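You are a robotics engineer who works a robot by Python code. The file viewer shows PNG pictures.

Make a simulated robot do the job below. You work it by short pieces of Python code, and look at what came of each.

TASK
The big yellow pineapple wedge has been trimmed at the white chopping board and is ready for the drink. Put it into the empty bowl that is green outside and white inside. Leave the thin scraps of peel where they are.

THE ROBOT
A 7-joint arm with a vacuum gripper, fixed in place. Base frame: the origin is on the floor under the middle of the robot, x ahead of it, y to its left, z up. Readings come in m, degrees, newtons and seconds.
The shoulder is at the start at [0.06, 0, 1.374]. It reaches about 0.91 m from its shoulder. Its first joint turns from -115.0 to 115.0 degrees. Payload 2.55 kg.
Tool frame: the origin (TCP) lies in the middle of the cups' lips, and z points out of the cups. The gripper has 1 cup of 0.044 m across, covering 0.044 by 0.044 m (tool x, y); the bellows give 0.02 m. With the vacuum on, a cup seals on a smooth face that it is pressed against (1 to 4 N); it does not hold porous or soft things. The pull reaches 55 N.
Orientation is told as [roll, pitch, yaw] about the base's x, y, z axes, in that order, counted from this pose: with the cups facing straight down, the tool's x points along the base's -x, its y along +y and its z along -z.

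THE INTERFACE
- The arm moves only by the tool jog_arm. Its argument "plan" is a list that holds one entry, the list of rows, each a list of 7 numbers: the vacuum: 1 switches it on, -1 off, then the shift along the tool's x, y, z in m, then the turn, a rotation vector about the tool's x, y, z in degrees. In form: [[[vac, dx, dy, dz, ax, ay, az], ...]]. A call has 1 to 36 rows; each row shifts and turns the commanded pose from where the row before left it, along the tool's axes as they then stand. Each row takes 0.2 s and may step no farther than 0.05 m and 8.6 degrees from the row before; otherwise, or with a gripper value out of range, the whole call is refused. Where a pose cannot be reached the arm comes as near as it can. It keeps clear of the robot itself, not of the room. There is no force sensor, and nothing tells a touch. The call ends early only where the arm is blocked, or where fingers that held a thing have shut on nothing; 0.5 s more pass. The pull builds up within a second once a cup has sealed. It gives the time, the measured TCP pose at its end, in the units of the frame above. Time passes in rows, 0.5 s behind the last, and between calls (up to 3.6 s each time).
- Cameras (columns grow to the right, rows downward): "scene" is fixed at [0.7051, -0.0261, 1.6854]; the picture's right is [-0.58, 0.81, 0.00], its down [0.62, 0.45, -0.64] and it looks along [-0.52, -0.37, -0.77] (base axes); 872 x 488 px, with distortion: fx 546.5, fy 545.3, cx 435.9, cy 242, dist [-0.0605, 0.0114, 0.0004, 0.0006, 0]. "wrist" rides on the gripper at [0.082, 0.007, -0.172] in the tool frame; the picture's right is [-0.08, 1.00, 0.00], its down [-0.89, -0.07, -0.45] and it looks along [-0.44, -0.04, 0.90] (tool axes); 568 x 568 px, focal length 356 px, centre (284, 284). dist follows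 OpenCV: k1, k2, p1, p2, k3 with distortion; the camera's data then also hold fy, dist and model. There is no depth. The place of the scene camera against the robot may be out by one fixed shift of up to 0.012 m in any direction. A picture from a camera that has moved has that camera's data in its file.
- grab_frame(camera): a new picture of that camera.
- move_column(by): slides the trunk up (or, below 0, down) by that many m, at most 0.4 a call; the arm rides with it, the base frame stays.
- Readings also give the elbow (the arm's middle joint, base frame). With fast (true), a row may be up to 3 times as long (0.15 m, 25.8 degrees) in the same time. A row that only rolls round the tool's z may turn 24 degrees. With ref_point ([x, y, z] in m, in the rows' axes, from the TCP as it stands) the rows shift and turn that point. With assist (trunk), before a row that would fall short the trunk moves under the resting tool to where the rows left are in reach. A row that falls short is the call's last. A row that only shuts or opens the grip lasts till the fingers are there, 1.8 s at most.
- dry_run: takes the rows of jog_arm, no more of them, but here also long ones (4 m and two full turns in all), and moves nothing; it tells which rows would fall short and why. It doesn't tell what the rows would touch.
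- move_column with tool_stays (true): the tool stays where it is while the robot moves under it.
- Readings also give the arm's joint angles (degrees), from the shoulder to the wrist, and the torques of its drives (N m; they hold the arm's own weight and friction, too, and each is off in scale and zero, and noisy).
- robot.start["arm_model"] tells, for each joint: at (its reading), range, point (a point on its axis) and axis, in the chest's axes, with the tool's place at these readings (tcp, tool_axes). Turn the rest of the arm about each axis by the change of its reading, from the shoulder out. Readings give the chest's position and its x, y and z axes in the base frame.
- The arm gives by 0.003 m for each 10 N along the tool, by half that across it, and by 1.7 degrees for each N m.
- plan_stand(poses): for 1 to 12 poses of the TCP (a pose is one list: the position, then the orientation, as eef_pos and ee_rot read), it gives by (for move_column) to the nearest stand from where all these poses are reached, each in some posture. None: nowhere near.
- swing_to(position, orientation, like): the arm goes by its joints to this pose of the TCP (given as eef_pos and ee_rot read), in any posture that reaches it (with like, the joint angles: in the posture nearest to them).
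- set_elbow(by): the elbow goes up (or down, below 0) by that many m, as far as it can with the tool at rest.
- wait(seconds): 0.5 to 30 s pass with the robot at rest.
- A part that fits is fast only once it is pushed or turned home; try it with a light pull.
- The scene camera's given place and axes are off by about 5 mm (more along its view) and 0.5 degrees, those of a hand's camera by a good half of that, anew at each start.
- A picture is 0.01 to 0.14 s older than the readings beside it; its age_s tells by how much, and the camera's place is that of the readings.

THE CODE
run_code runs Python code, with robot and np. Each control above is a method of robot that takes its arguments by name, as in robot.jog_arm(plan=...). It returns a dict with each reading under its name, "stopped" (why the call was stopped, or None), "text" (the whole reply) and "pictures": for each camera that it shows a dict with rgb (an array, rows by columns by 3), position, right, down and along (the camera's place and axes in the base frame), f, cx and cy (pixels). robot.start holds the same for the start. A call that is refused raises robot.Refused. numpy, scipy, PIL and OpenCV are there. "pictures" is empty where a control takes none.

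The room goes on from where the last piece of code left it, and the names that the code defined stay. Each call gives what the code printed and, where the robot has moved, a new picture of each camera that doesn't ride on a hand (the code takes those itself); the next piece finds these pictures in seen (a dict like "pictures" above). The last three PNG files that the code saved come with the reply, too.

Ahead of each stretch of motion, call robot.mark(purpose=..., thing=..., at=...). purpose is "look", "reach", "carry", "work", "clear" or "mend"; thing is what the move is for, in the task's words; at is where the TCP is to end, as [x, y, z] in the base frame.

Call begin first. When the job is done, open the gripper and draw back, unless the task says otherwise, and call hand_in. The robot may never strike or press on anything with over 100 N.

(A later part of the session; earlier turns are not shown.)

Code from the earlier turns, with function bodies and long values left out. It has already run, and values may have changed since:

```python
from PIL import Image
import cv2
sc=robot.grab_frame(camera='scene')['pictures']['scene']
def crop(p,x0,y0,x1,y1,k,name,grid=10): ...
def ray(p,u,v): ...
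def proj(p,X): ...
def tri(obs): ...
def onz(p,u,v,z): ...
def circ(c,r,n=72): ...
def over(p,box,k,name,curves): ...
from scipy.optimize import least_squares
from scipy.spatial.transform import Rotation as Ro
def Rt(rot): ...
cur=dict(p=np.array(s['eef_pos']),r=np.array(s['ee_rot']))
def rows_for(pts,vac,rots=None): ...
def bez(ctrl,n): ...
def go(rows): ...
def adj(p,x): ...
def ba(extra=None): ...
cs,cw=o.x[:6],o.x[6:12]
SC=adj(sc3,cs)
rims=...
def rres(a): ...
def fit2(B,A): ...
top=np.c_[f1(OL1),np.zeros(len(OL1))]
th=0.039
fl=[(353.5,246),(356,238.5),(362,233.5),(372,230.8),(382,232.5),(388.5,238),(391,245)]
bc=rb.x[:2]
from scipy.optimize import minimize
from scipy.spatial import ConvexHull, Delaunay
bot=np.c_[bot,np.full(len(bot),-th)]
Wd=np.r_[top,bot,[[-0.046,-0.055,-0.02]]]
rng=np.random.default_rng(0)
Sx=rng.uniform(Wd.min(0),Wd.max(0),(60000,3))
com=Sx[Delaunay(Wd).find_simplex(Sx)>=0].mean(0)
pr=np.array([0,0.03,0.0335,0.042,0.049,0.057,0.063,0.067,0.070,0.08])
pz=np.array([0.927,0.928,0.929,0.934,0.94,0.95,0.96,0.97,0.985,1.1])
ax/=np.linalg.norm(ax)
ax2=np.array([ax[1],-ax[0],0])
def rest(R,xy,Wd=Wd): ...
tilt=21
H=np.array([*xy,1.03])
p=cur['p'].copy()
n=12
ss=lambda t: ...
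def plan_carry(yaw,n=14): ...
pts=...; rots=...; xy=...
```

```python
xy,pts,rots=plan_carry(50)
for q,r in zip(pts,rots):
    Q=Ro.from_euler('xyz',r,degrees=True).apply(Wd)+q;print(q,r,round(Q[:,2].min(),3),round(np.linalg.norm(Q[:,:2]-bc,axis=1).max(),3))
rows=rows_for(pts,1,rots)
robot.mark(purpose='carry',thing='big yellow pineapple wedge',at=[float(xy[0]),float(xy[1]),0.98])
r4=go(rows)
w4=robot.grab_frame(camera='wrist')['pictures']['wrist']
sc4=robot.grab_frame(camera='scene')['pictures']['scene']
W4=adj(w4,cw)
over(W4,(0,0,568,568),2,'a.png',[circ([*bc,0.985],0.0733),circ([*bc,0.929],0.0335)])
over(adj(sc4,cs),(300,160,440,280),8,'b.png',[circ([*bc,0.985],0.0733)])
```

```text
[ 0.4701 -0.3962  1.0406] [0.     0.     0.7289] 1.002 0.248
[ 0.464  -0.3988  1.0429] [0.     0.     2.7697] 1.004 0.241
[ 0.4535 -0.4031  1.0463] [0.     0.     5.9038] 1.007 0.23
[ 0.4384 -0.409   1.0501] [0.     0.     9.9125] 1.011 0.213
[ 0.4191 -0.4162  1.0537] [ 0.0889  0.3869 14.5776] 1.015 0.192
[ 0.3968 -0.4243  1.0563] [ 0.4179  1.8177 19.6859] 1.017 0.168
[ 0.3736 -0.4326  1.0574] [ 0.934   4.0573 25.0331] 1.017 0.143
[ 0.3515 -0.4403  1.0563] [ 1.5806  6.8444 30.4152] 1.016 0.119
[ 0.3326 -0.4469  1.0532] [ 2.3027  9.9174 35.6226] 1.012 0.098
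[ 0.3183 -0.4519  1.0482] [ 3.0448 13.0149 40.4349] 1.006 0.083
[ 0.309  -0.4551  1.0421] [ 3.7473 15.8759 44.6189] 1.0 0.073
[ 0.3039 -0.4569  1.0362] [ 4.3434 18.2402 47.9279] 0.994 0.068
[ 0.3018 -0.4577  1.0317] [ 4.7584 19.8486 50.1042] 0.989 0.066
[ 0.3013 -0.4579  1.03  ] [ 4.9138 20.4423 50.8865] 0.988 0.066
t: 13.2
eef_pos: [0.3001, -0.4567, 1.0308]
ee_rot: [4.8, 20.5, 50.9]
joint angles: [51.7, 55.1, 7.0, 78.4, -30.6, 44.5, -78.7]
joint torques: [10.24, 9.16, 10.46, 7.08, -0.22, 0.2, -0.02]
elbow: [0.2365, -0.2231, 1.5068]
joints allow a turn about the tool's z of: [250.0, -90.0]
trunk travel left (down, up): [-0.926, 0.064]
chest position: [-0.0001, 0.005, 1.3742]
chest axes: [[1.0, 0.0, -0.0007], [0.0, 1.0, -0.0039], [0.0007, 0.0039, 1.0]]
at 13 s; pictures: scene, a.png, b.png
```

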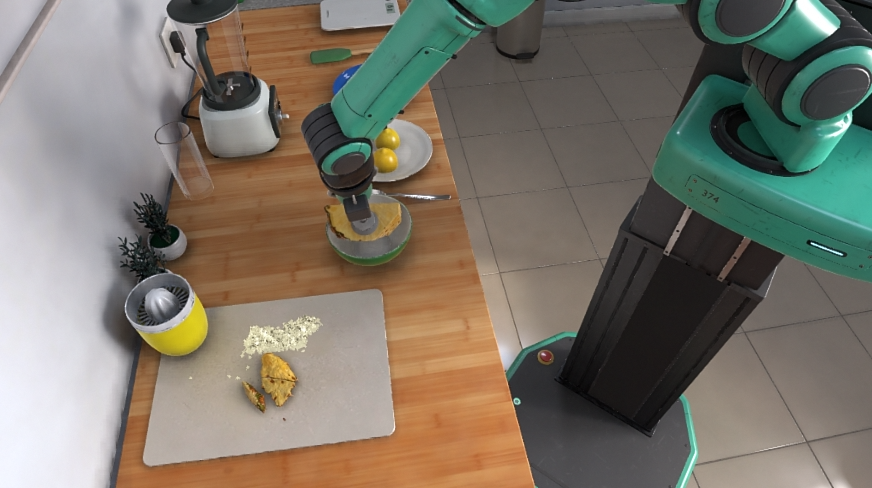

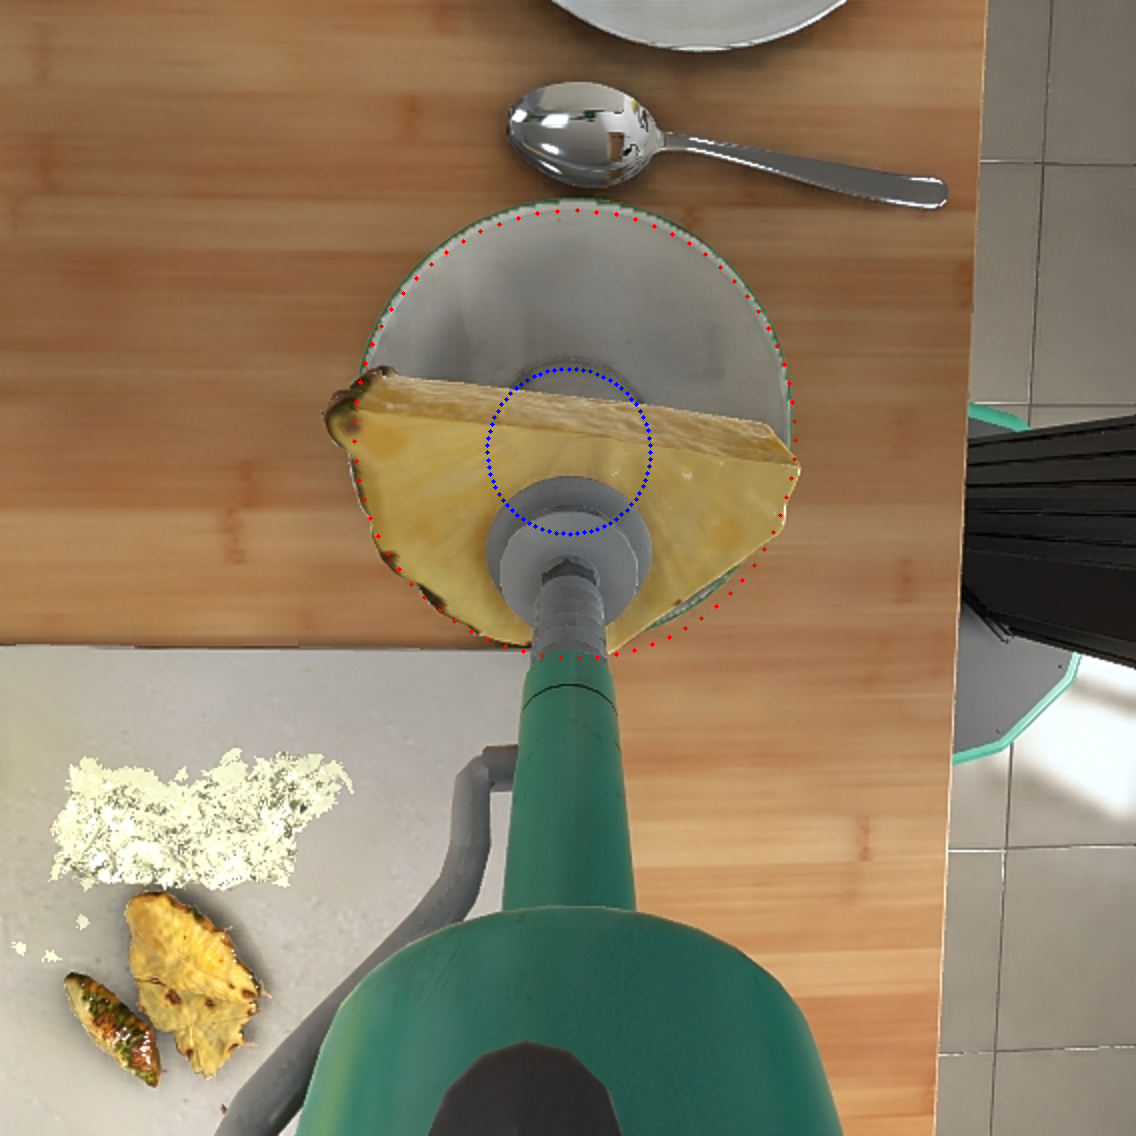

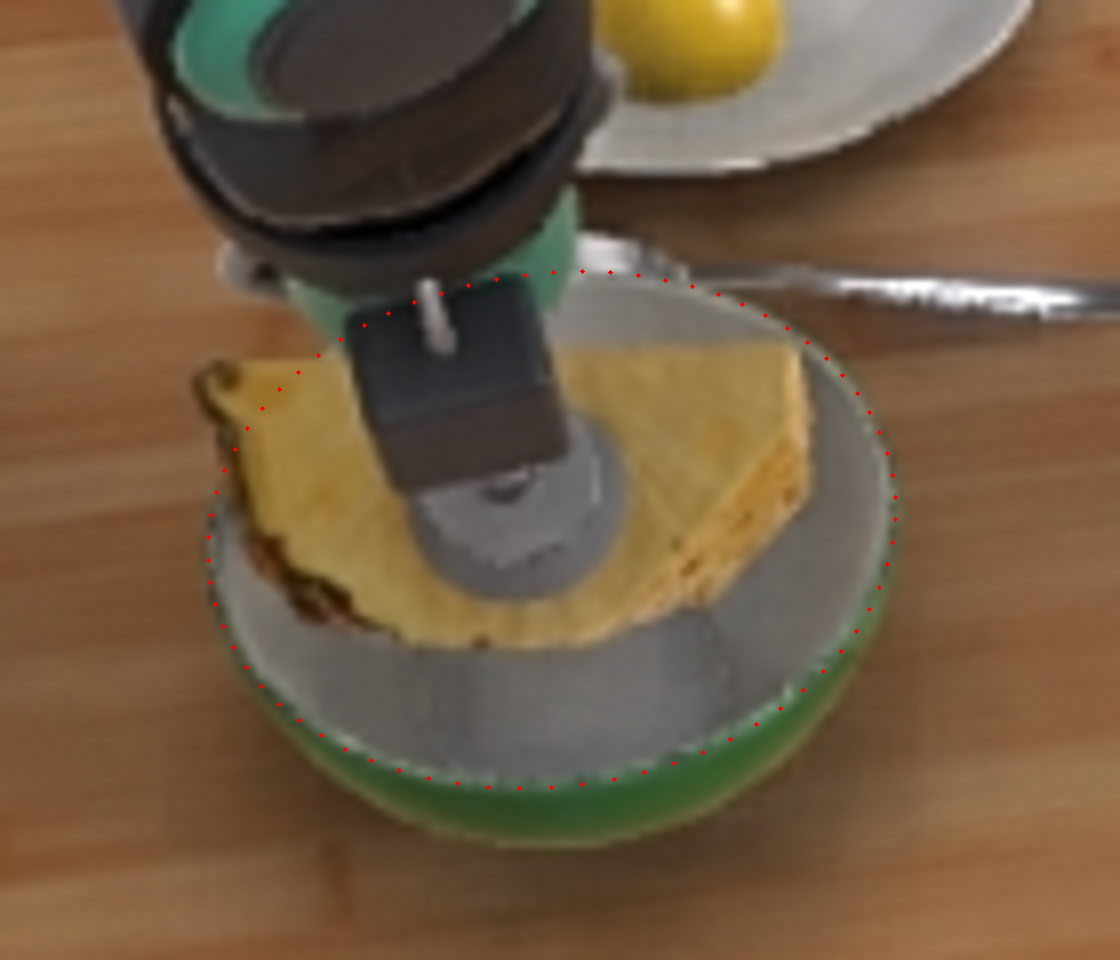

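```python
im=w4['rgb'].astype(int)
gm=(im[...,1]>im[...,0]+12)&(im[...,1]>im[...,2]+8)
vv,uu=np.nonzero(gm);d=np.hypot(uu-286,vv-211);k=(d>105)&(d<118)&((vv<215)|(uu>325))
rw=list(zip(uu[k],vv[k]))[::8];print(len(rw))
def rres(a):
    Q=np.array([onz(SC,u,v,a[2]) for u,v in rims]+[onz(W4,u,v,a[2]) for u,v in rw])
    return np.hypot(Q[:,0]-a[0],Q[:,1]-a[1])-a[3]
rb2=least_squares(rres,[0.27,-0.48,0.98,0.073]);print(rb2.x,np.abs(rb2.fun).max())
bc2=rb2.x[:2]
for z in (0.915,0.92,0.925,0.93):
    print(z,np.linalg.norm(onz(W4,285,178.5,z)[:2]-bc2),[round(float(np.linalg.norm(onz(SC,u,v,z)[:2]-bc2)),4) for u,v in fl])
for u,v in [(367,265.3),(350,262.5),(340,256.5),(385,262.5),(395,256.5),(403,247.5)]:
    print((u,v),[round(float(np.linalg.norm(onz(SC,u,v,z)[:2]-bc2)),4) for z in (0.92,0.93,0.94,0.95,0.96,0.97,0.98)])
t4=np.array(r4['eef_pos']);R4=Ro.from_euler('xyz',r4['ee_rot'],degrees=True).as_matrix()
SC4=adj(sc4,cs)
for uv in [(330,229),(334,233),(337,237),(344,238),(388,235.5),(401,222.5)]:
    o_,r_=ray(SC4,*uv);o_=R4.T@(o_-t4);r_=R4.T@r_
    print(uv,o_+r_*(-th-o_[2])/r_[2],o_+r_*(-0.025-o_[2])/r_[2])
over(SC4,(310,180,420,270),10,'a.png',[top@R4.T+t4,bot@R4.T+t4])
over(W4,(150,85,420,340),4,'b.png',[circ(rb2.x[:3],rb2.x[3]),circ(rb2.x[:3],0.069,36)])
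```

```text
53
[ 0.2692 -0.4809  0.9789  0.0737] 0.0013042956141307988
0.915 0.03537594226076973 [0.0343, 0.0377, 0.0394, 0.0398, 0.0388, 0.0361, 0.0345]
0.92 0.03439076680364591 [0.0332, 0.0347, 0.0353, 0.0355, 0.0353, 0.0342, 0.0346]
0.925 0.033407181958135274 [0.0325, 0.032, 0.0314, 0.0312, 0.0319, 0.0328, 0.0352]
0.93 0.03242533247263515 [0.0324, 0.0296, 0.0276, 0.0269, 0.0288, 0.0318, 0.0363]
(367, 265.3) [0.0446, 0.052, 0.0594, 0.0669, 0.0744, 0.0819, 0.0895]
(350, 262.5) [0.0523, 0.0568, 0.062, 0.0677, 0.0739, 0.0803, 0.0869]
(340, 256.5) [0.0602, 0.0619, 0.0645, 0.068, 0.0722, 0.0771, 0.0824]
(385, 262.5) [0.0462, 0.0533, 0.0605, 0.0678, 0.0752, 0.0826, 0.0901]
(395, 256.5) [0.0497, 0.0548, 0.0605, 0.0666, 0.073, 0.0797, 0.0866]
(403, 247.5) [0.0566, 0.0586, 0.0616, 0.0654, 0.0699, 0.0751, 0.0807]
(330, 229) [-0.0161 -0.0604 -0.039 ] [-0.0106 -0.059  -0.025 ]
(334, 233) [-0.0075 -0.0553 -0.039 ] [-0.0021 -0.0539 -0.025 ]
(337, 237) [ 0.0007 -0.0518 -0.039 ] [ 0.006  -0.0504 -0.025 ]
(344, 238) [ 0.0053 -0.0408 -0.039 ] [ 0.0105 -0.0396 -0.025 ]
(388, 235.5) [ 0.0189  0.0312 -0.039 ] [ 0.0238  0.0312 -0.025 ]
(401, 222.5) [ 0.0016  0.0574 -0.039 ] [ 0.0069  0.057  -0.025 ]
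at 13 s; pictures: a.png, b.png
```

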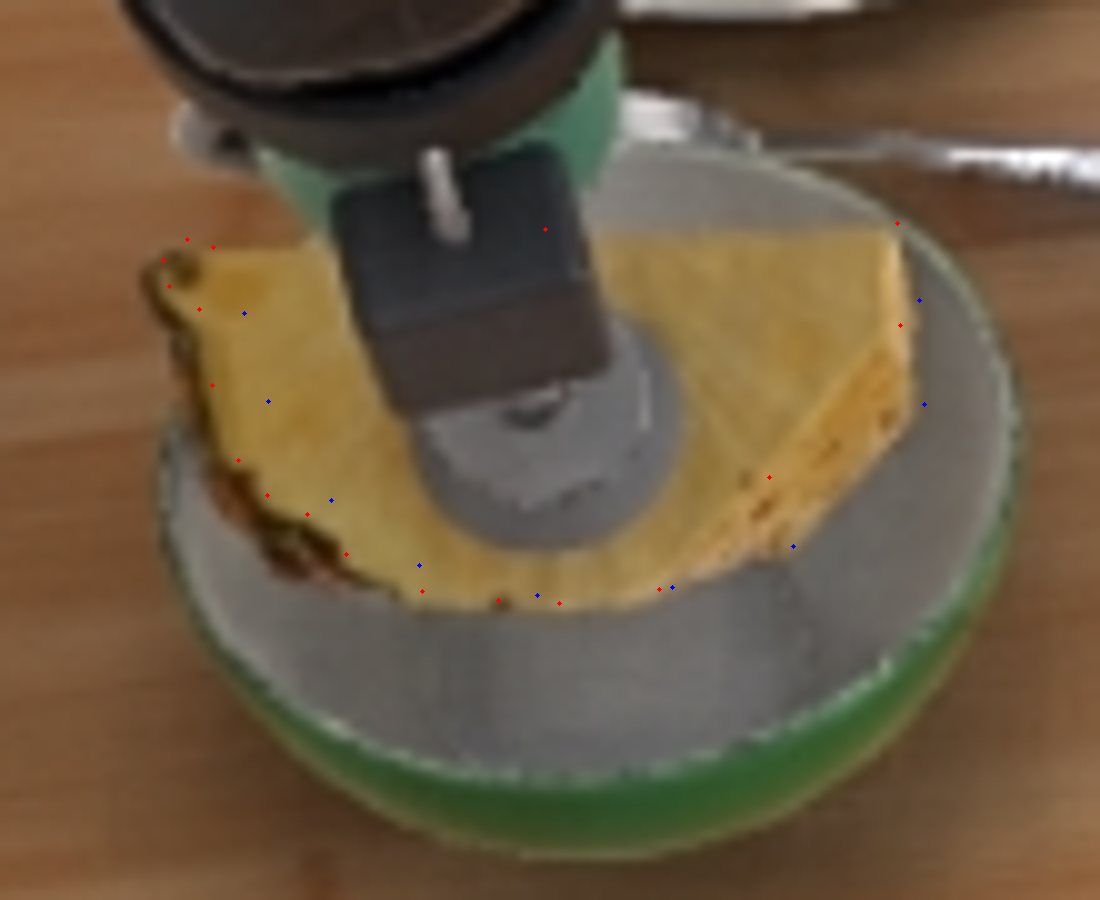

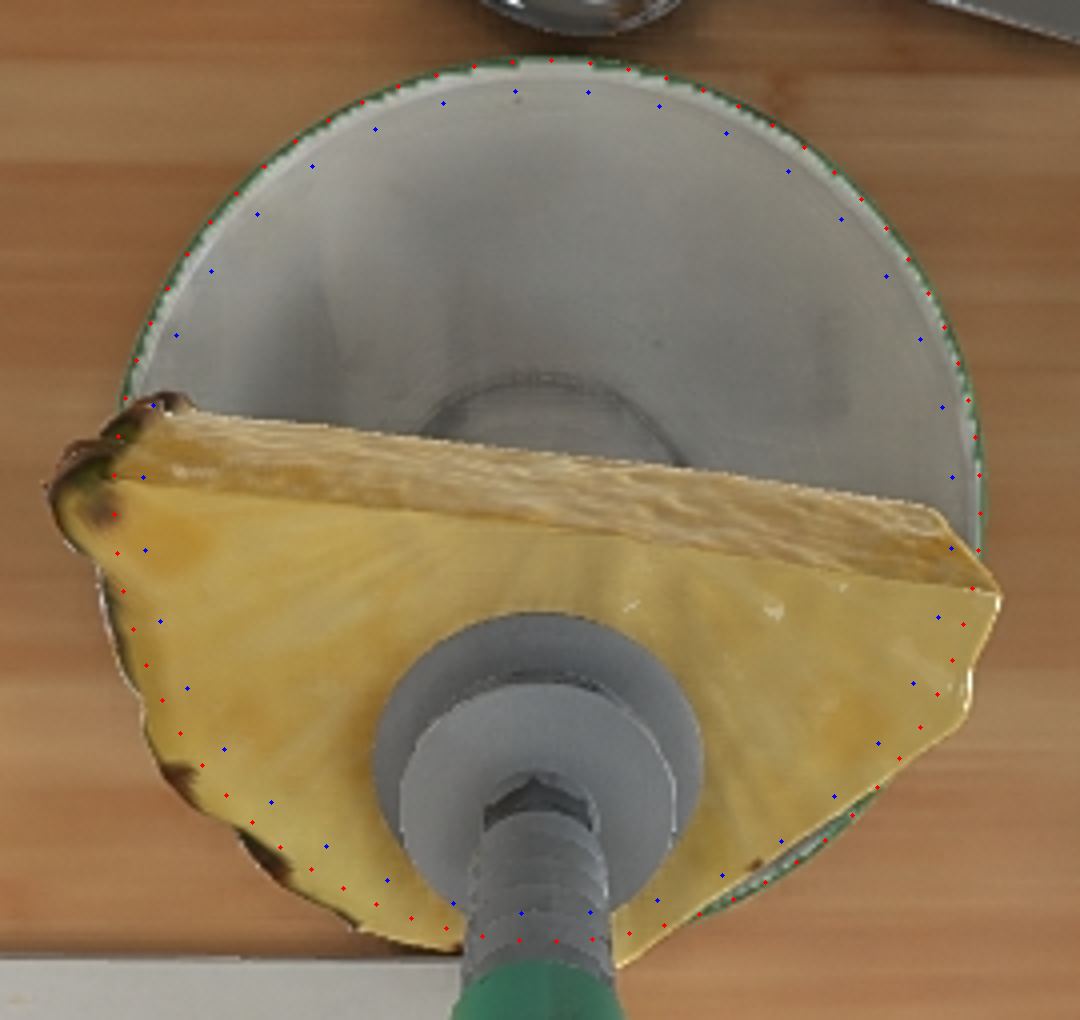

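```python
pr=np.array([0,0.03,0.034,0.046,0.055,0.061,0.066,0.071,0.08]);pz=np.array([0.919,0.92,0.921,0.93,0.94,0.95,0.96,0.979,1.1])
for zb in (-0.039,-0.025):
    Wd2=np.r_[Wd,[[-0.014,-0.056,zb],[0.002,-0.048,zb],[0.007,-0.038,zb]]]
    r=min((minimize(lambda x:rest(R4,x,Wd2)[0],rng.normal(0,0.01,2),method='Nelder-Mead',options=dict(xatol=1e-5,fatol=1e-6)) for _ in range(8)),key=lambda r:r.fun)
    z,h=rest(R4,r.x,Wd2);print(r.x,bc2+r.x,z,Wd2[z-h<0.002], 'com',R4@com+[*r.x,z])
    for dd in (0.003,0.006): print(' inward',dd,rest(R4,r.x-dd*r.x/np.linalg.norm(r.x),Wd2)[0])
```

```text
[0.0171 0.0149] [ 0.2863 -0.466 ] 0.9787496534202713 [[-0.021   0.0635 -0.039 ]
 [-0.0025  0.06   -0.039 ]
 [-0.014  -0.056  -0.039 ]] com [0.0057 0.0049 0.9644]
 inward 0.003 0.9807301002791919
 inward 0.006 0.9829588407080446
[0.023  0.0161] [ 0.2923 -0.4648] 0.9738578452339717 [[-0.0466 -0.0479 -0.039 ]
 [-0.0025  0.06   -0.039 ]
 [-0.014  -0.056  -0.025 ]] com [0.0116 0.0061 0.9596]
 inward 0.003 0.9755785055505461
 inward 0.006 0.9775622305697449
at 13 s; pictures: none, as the robot has not moved
```

```python
E=np.array([0.290,-0.4655,0.9775]);p=cur['p'].copy()
pts=bez([p,[E[0],E[1],1.025],[E[0],E[1],0.995],[E[0],E[1],0.982],E],8)
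robot.mark(purpose='carry',thing='big yellow pineapple wedge',at=list(map(float,E)))
r5=go(rows_for(pts,1))
w5=robot.grab_frame(camera='wrist')['pictures']['wrist']
sc5=robot.grab_frame(camera='scene')['pictures']['scene']
over(adj(w5,cw),(120,90,450,400),3,'a.png',[circ(rb2.x[:3],rb2.x[3])])
over(adj(sc5,cs),(300,170,440,290),8,'b.png',[circ(rb2.x[:3],rb2.x[3])])
crop(w5,150,170,410,340,5,'c.png')
```

```text
t: 15.1
eef_pos: [0.2926, -0.4663, 0.9814]
ee_rot: [4.4, 20.9, 50.5]
joint angles: [53.0, 61.9, 8.3, 73.5, -33.5, 41.0, -76.4]
joint torques: [10.18, 11.42, 11.45, 6.83, -0.11, -0.83, -0.04]
elbow: [0.2408, -0.2385, 1.4679]
joints allow a turn about the tool's z of: [250.0, -90.0]
trunk travel left (down, up): [-0.926, 0.064]
chest position: [-0.0001, 0.0066, 1.3739]
chest axes: [[1.0, 0.0, -0.0001], [0.0, 1.0, -0.0049], [0.0001, 0.0049, 1.0]]
at 15 s; pictures: scene, a.png, b.png, c.png
```

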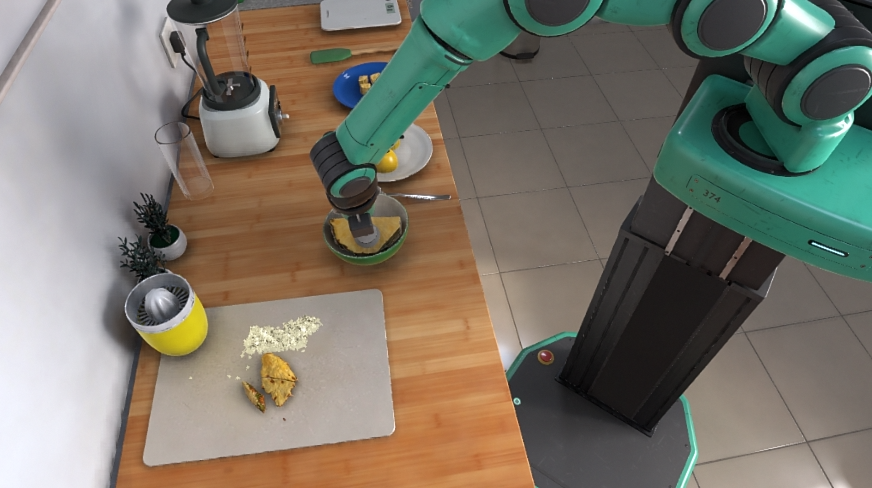

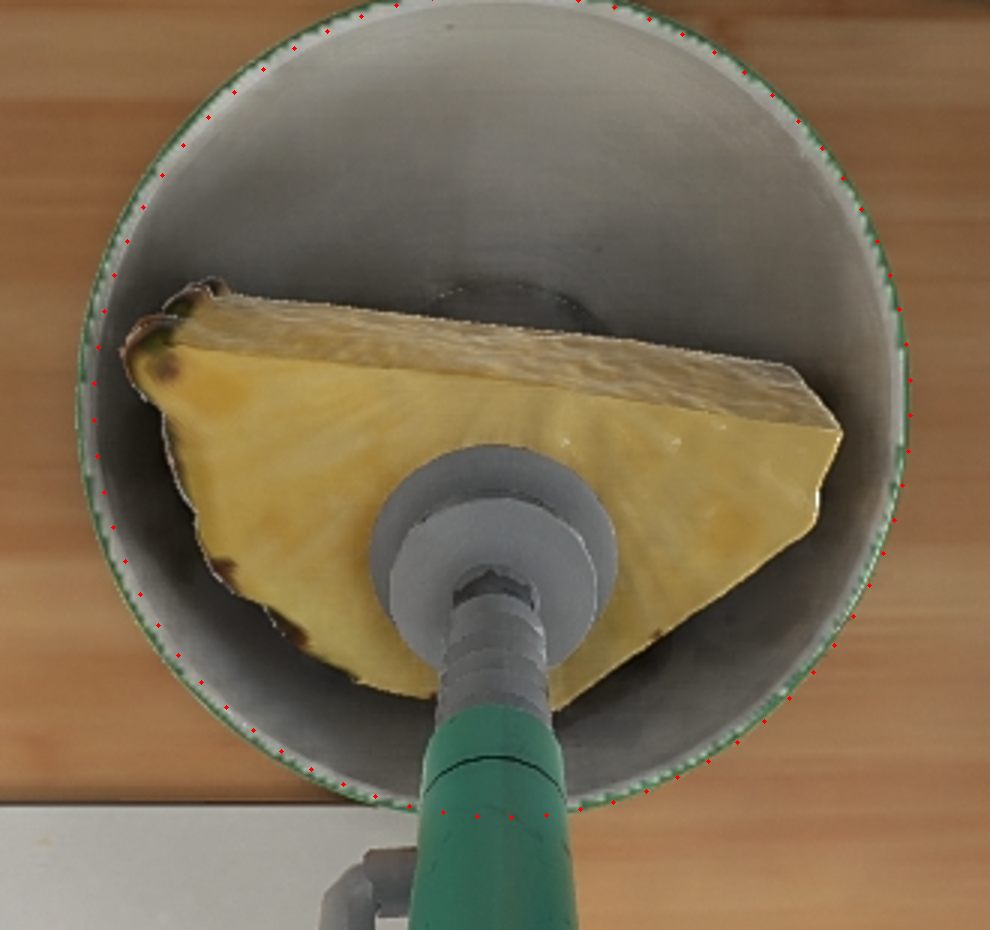

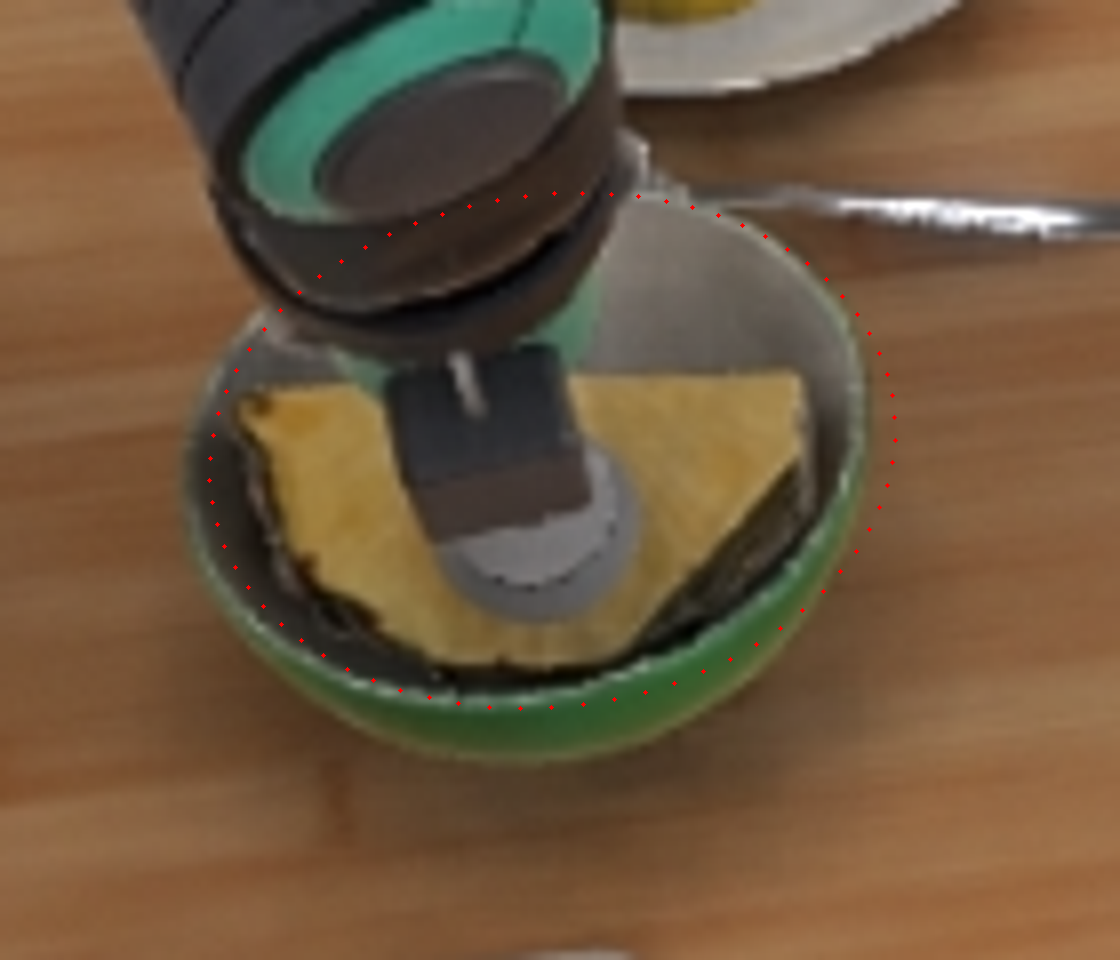

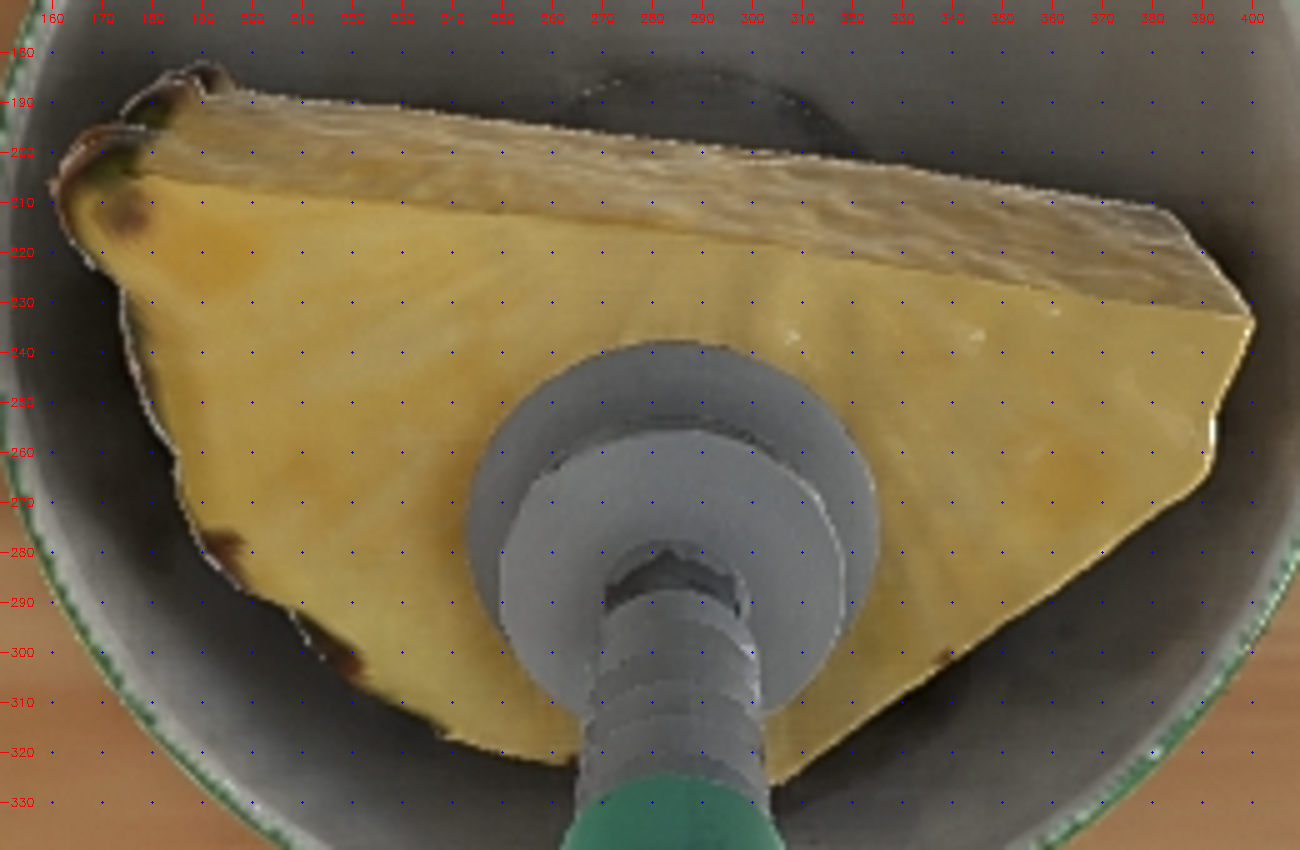

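```python
steps=[0.004,0.010,0.02,0.03,0.03,0.02,0.008]
rows=[[-1,0,0,0,0,0,0]]*4+[[-1,0,0,-d,0,0,0] for d in steps]
d=robot.dry_run(plan=[rows])['text'];print(d)
end=cur['p']+Rt(cur['r'])@[0,0,-sum(steps)]
if 'every row' in d:
    robot.mark(purpose='clear',thing='big yellow pineapple wedge',at=list(map(float,end)))
    r6=go(rows)
    w6=robot.grab_frame(camera='wrist')['pictures']['wrist']
    sc6=robot.grab_frame(camera='scene')['pictures']['scene']
    over(adj(w6,cw),(0,0,568,568),2,'a.png',[circ(rb2.x[:3],rb2.x[3])])
    over(adj(sc6,cs),(300,170,440,290),8,'b.png',[circ(rb2.x[:3],rb2.x[3])])
```

```text
every row is in reach
t: 18.7
eef_pos: [0.326, -0.4379, 1.0912]
ee_rot: [4.9, 20.3, 50.8]
joint angles: [47.9, 47.2, 6.1, 81.6, -27.4, 50.4, -79.1]
joint torques: [0.33, -17.65, -9.74, -4.4, -0.27, 0.05, 0.04]
elbow: [0.2359, -0.1933, 1.5489]
joints allow a turn about the tool's z of: [250.0, -90.0]
trunk travel left (down, up): [-0.926, 0.064]
chest position: [0.0005, -0.0001, 1.373]
chest axes: [[1.0, 0.0, -0.0007], [0.0, 1.0, 0.0005], [0.0007, -0.0005, 1.0]]
at 19 s; pictures: scene, a.png, b.png
```

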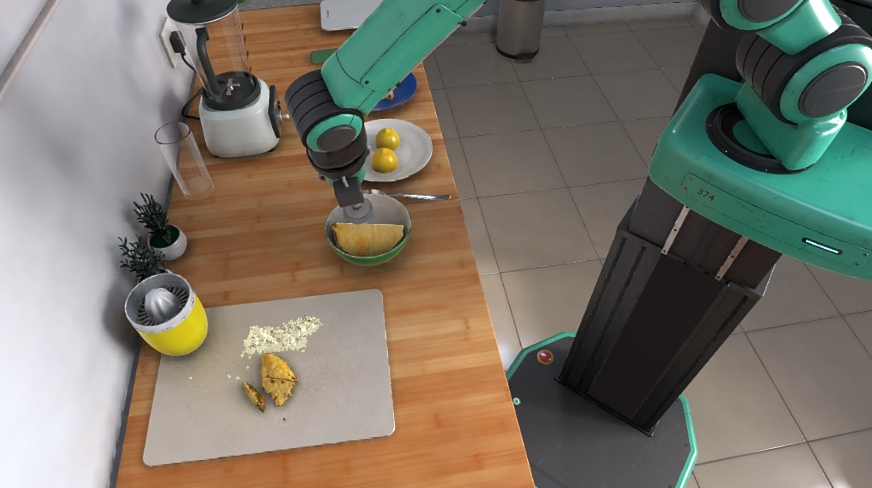

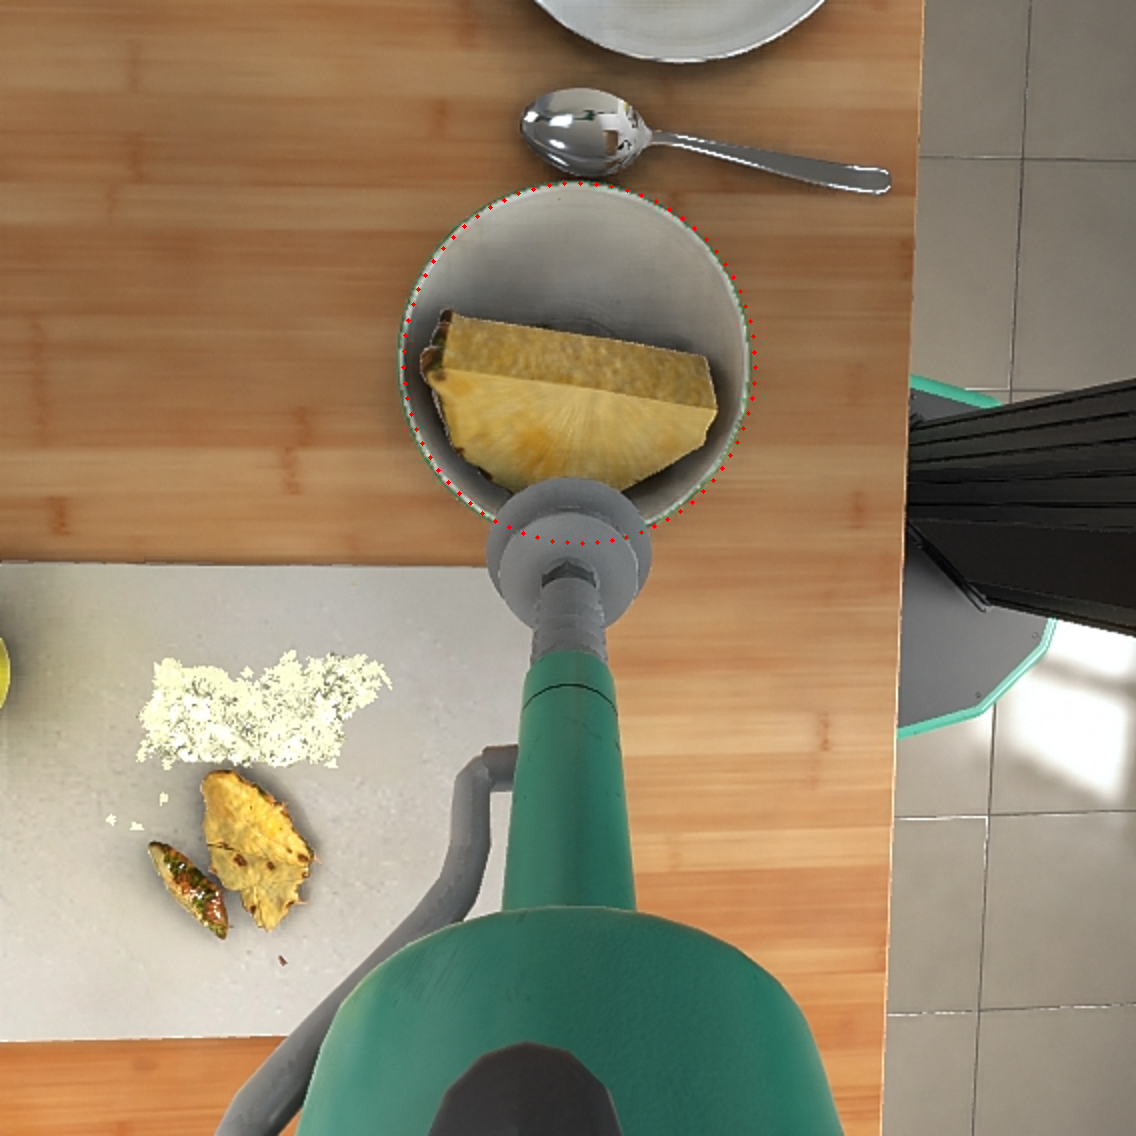

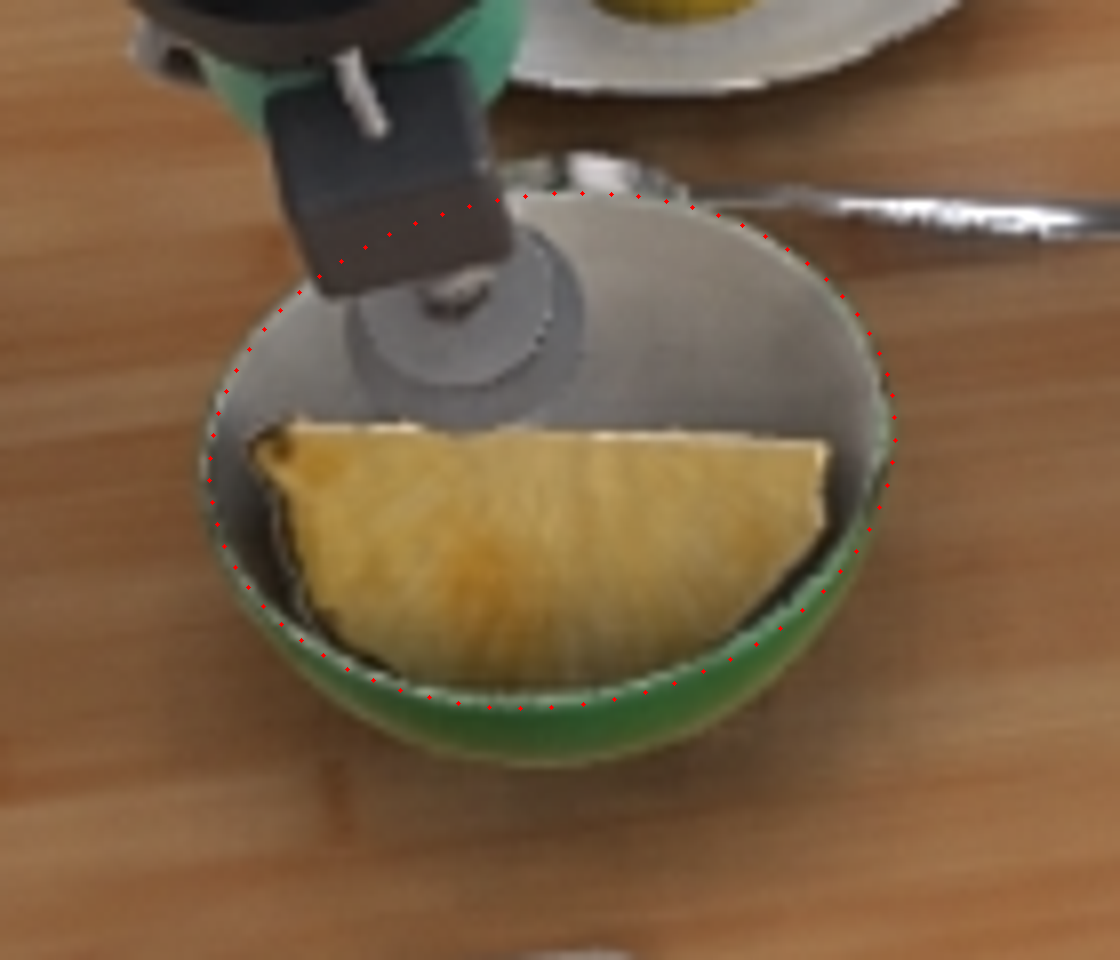

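```python
w7=robot.grab_frame(camera='wrist')['pictures']['wrist']
sc7=robot.grab_frame(camera='scene')['pictures']['scene']
print(np.abs(cv2.GaussianBlur(w7['rgb'].astype(float)-w6['rgb'],(5,5),0))[90:270,190:390].max())
Image.fromarray(np.hstack([sc['rgb'][:,100:500],sc7['rgb'][:,100:500]])).resize((1600,976),Image.LANCZOS).save('a.png')
```

```text
8.80078125
at 19 s; pictures: a.png
```

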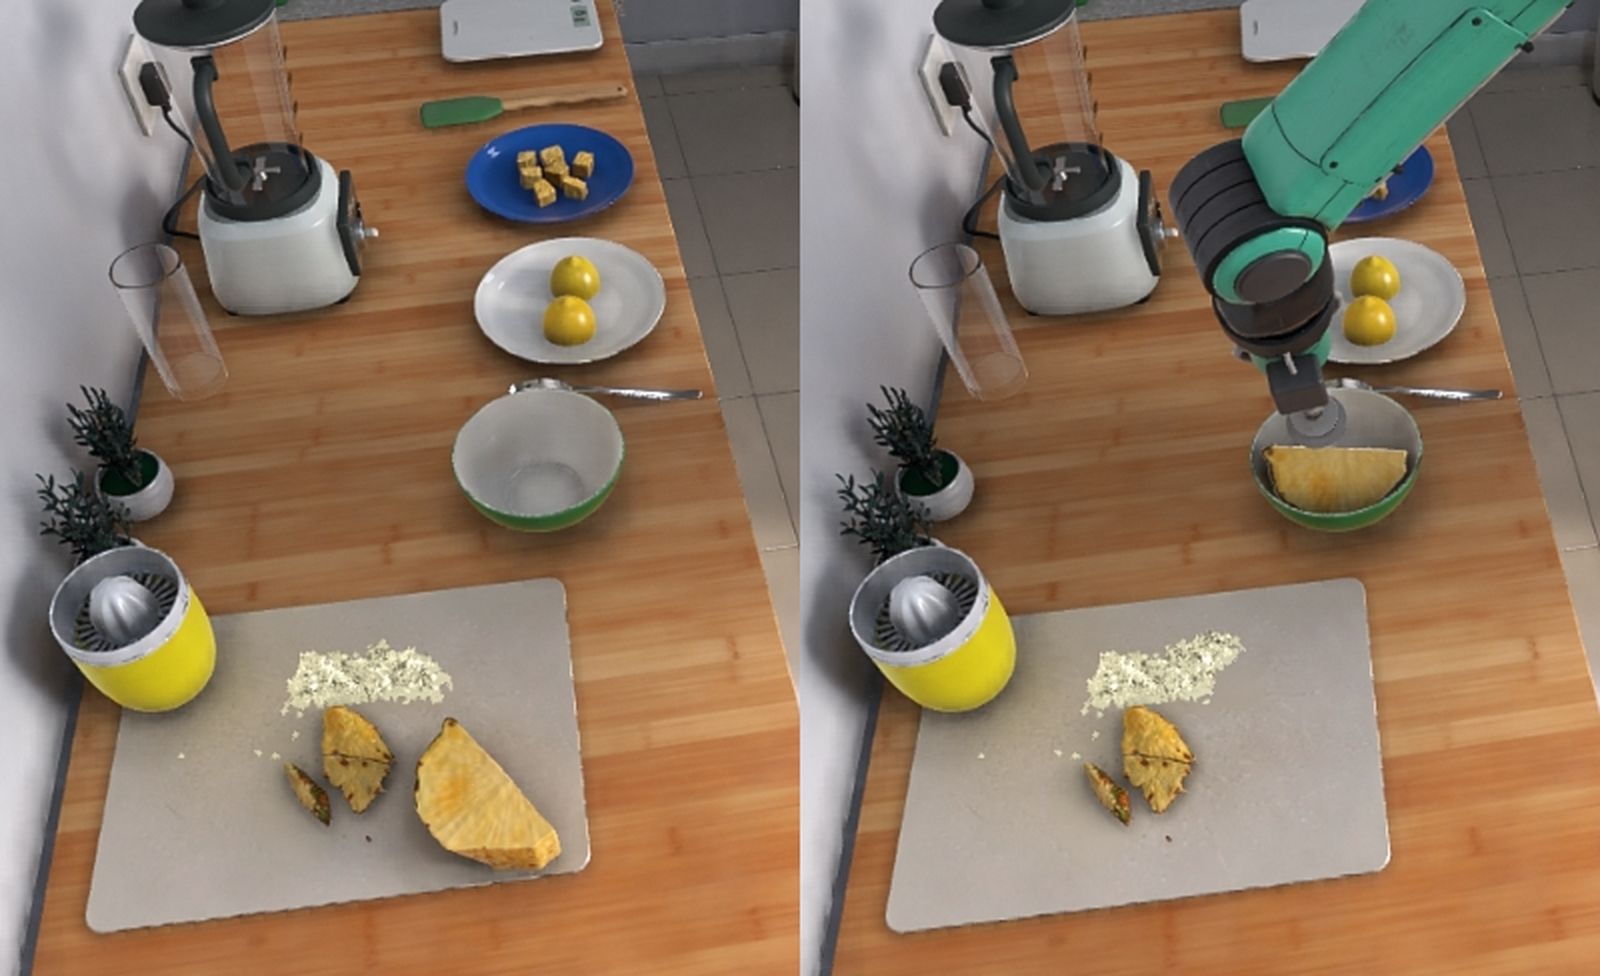

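Request:
hand_in()

```text
Handed in.
```

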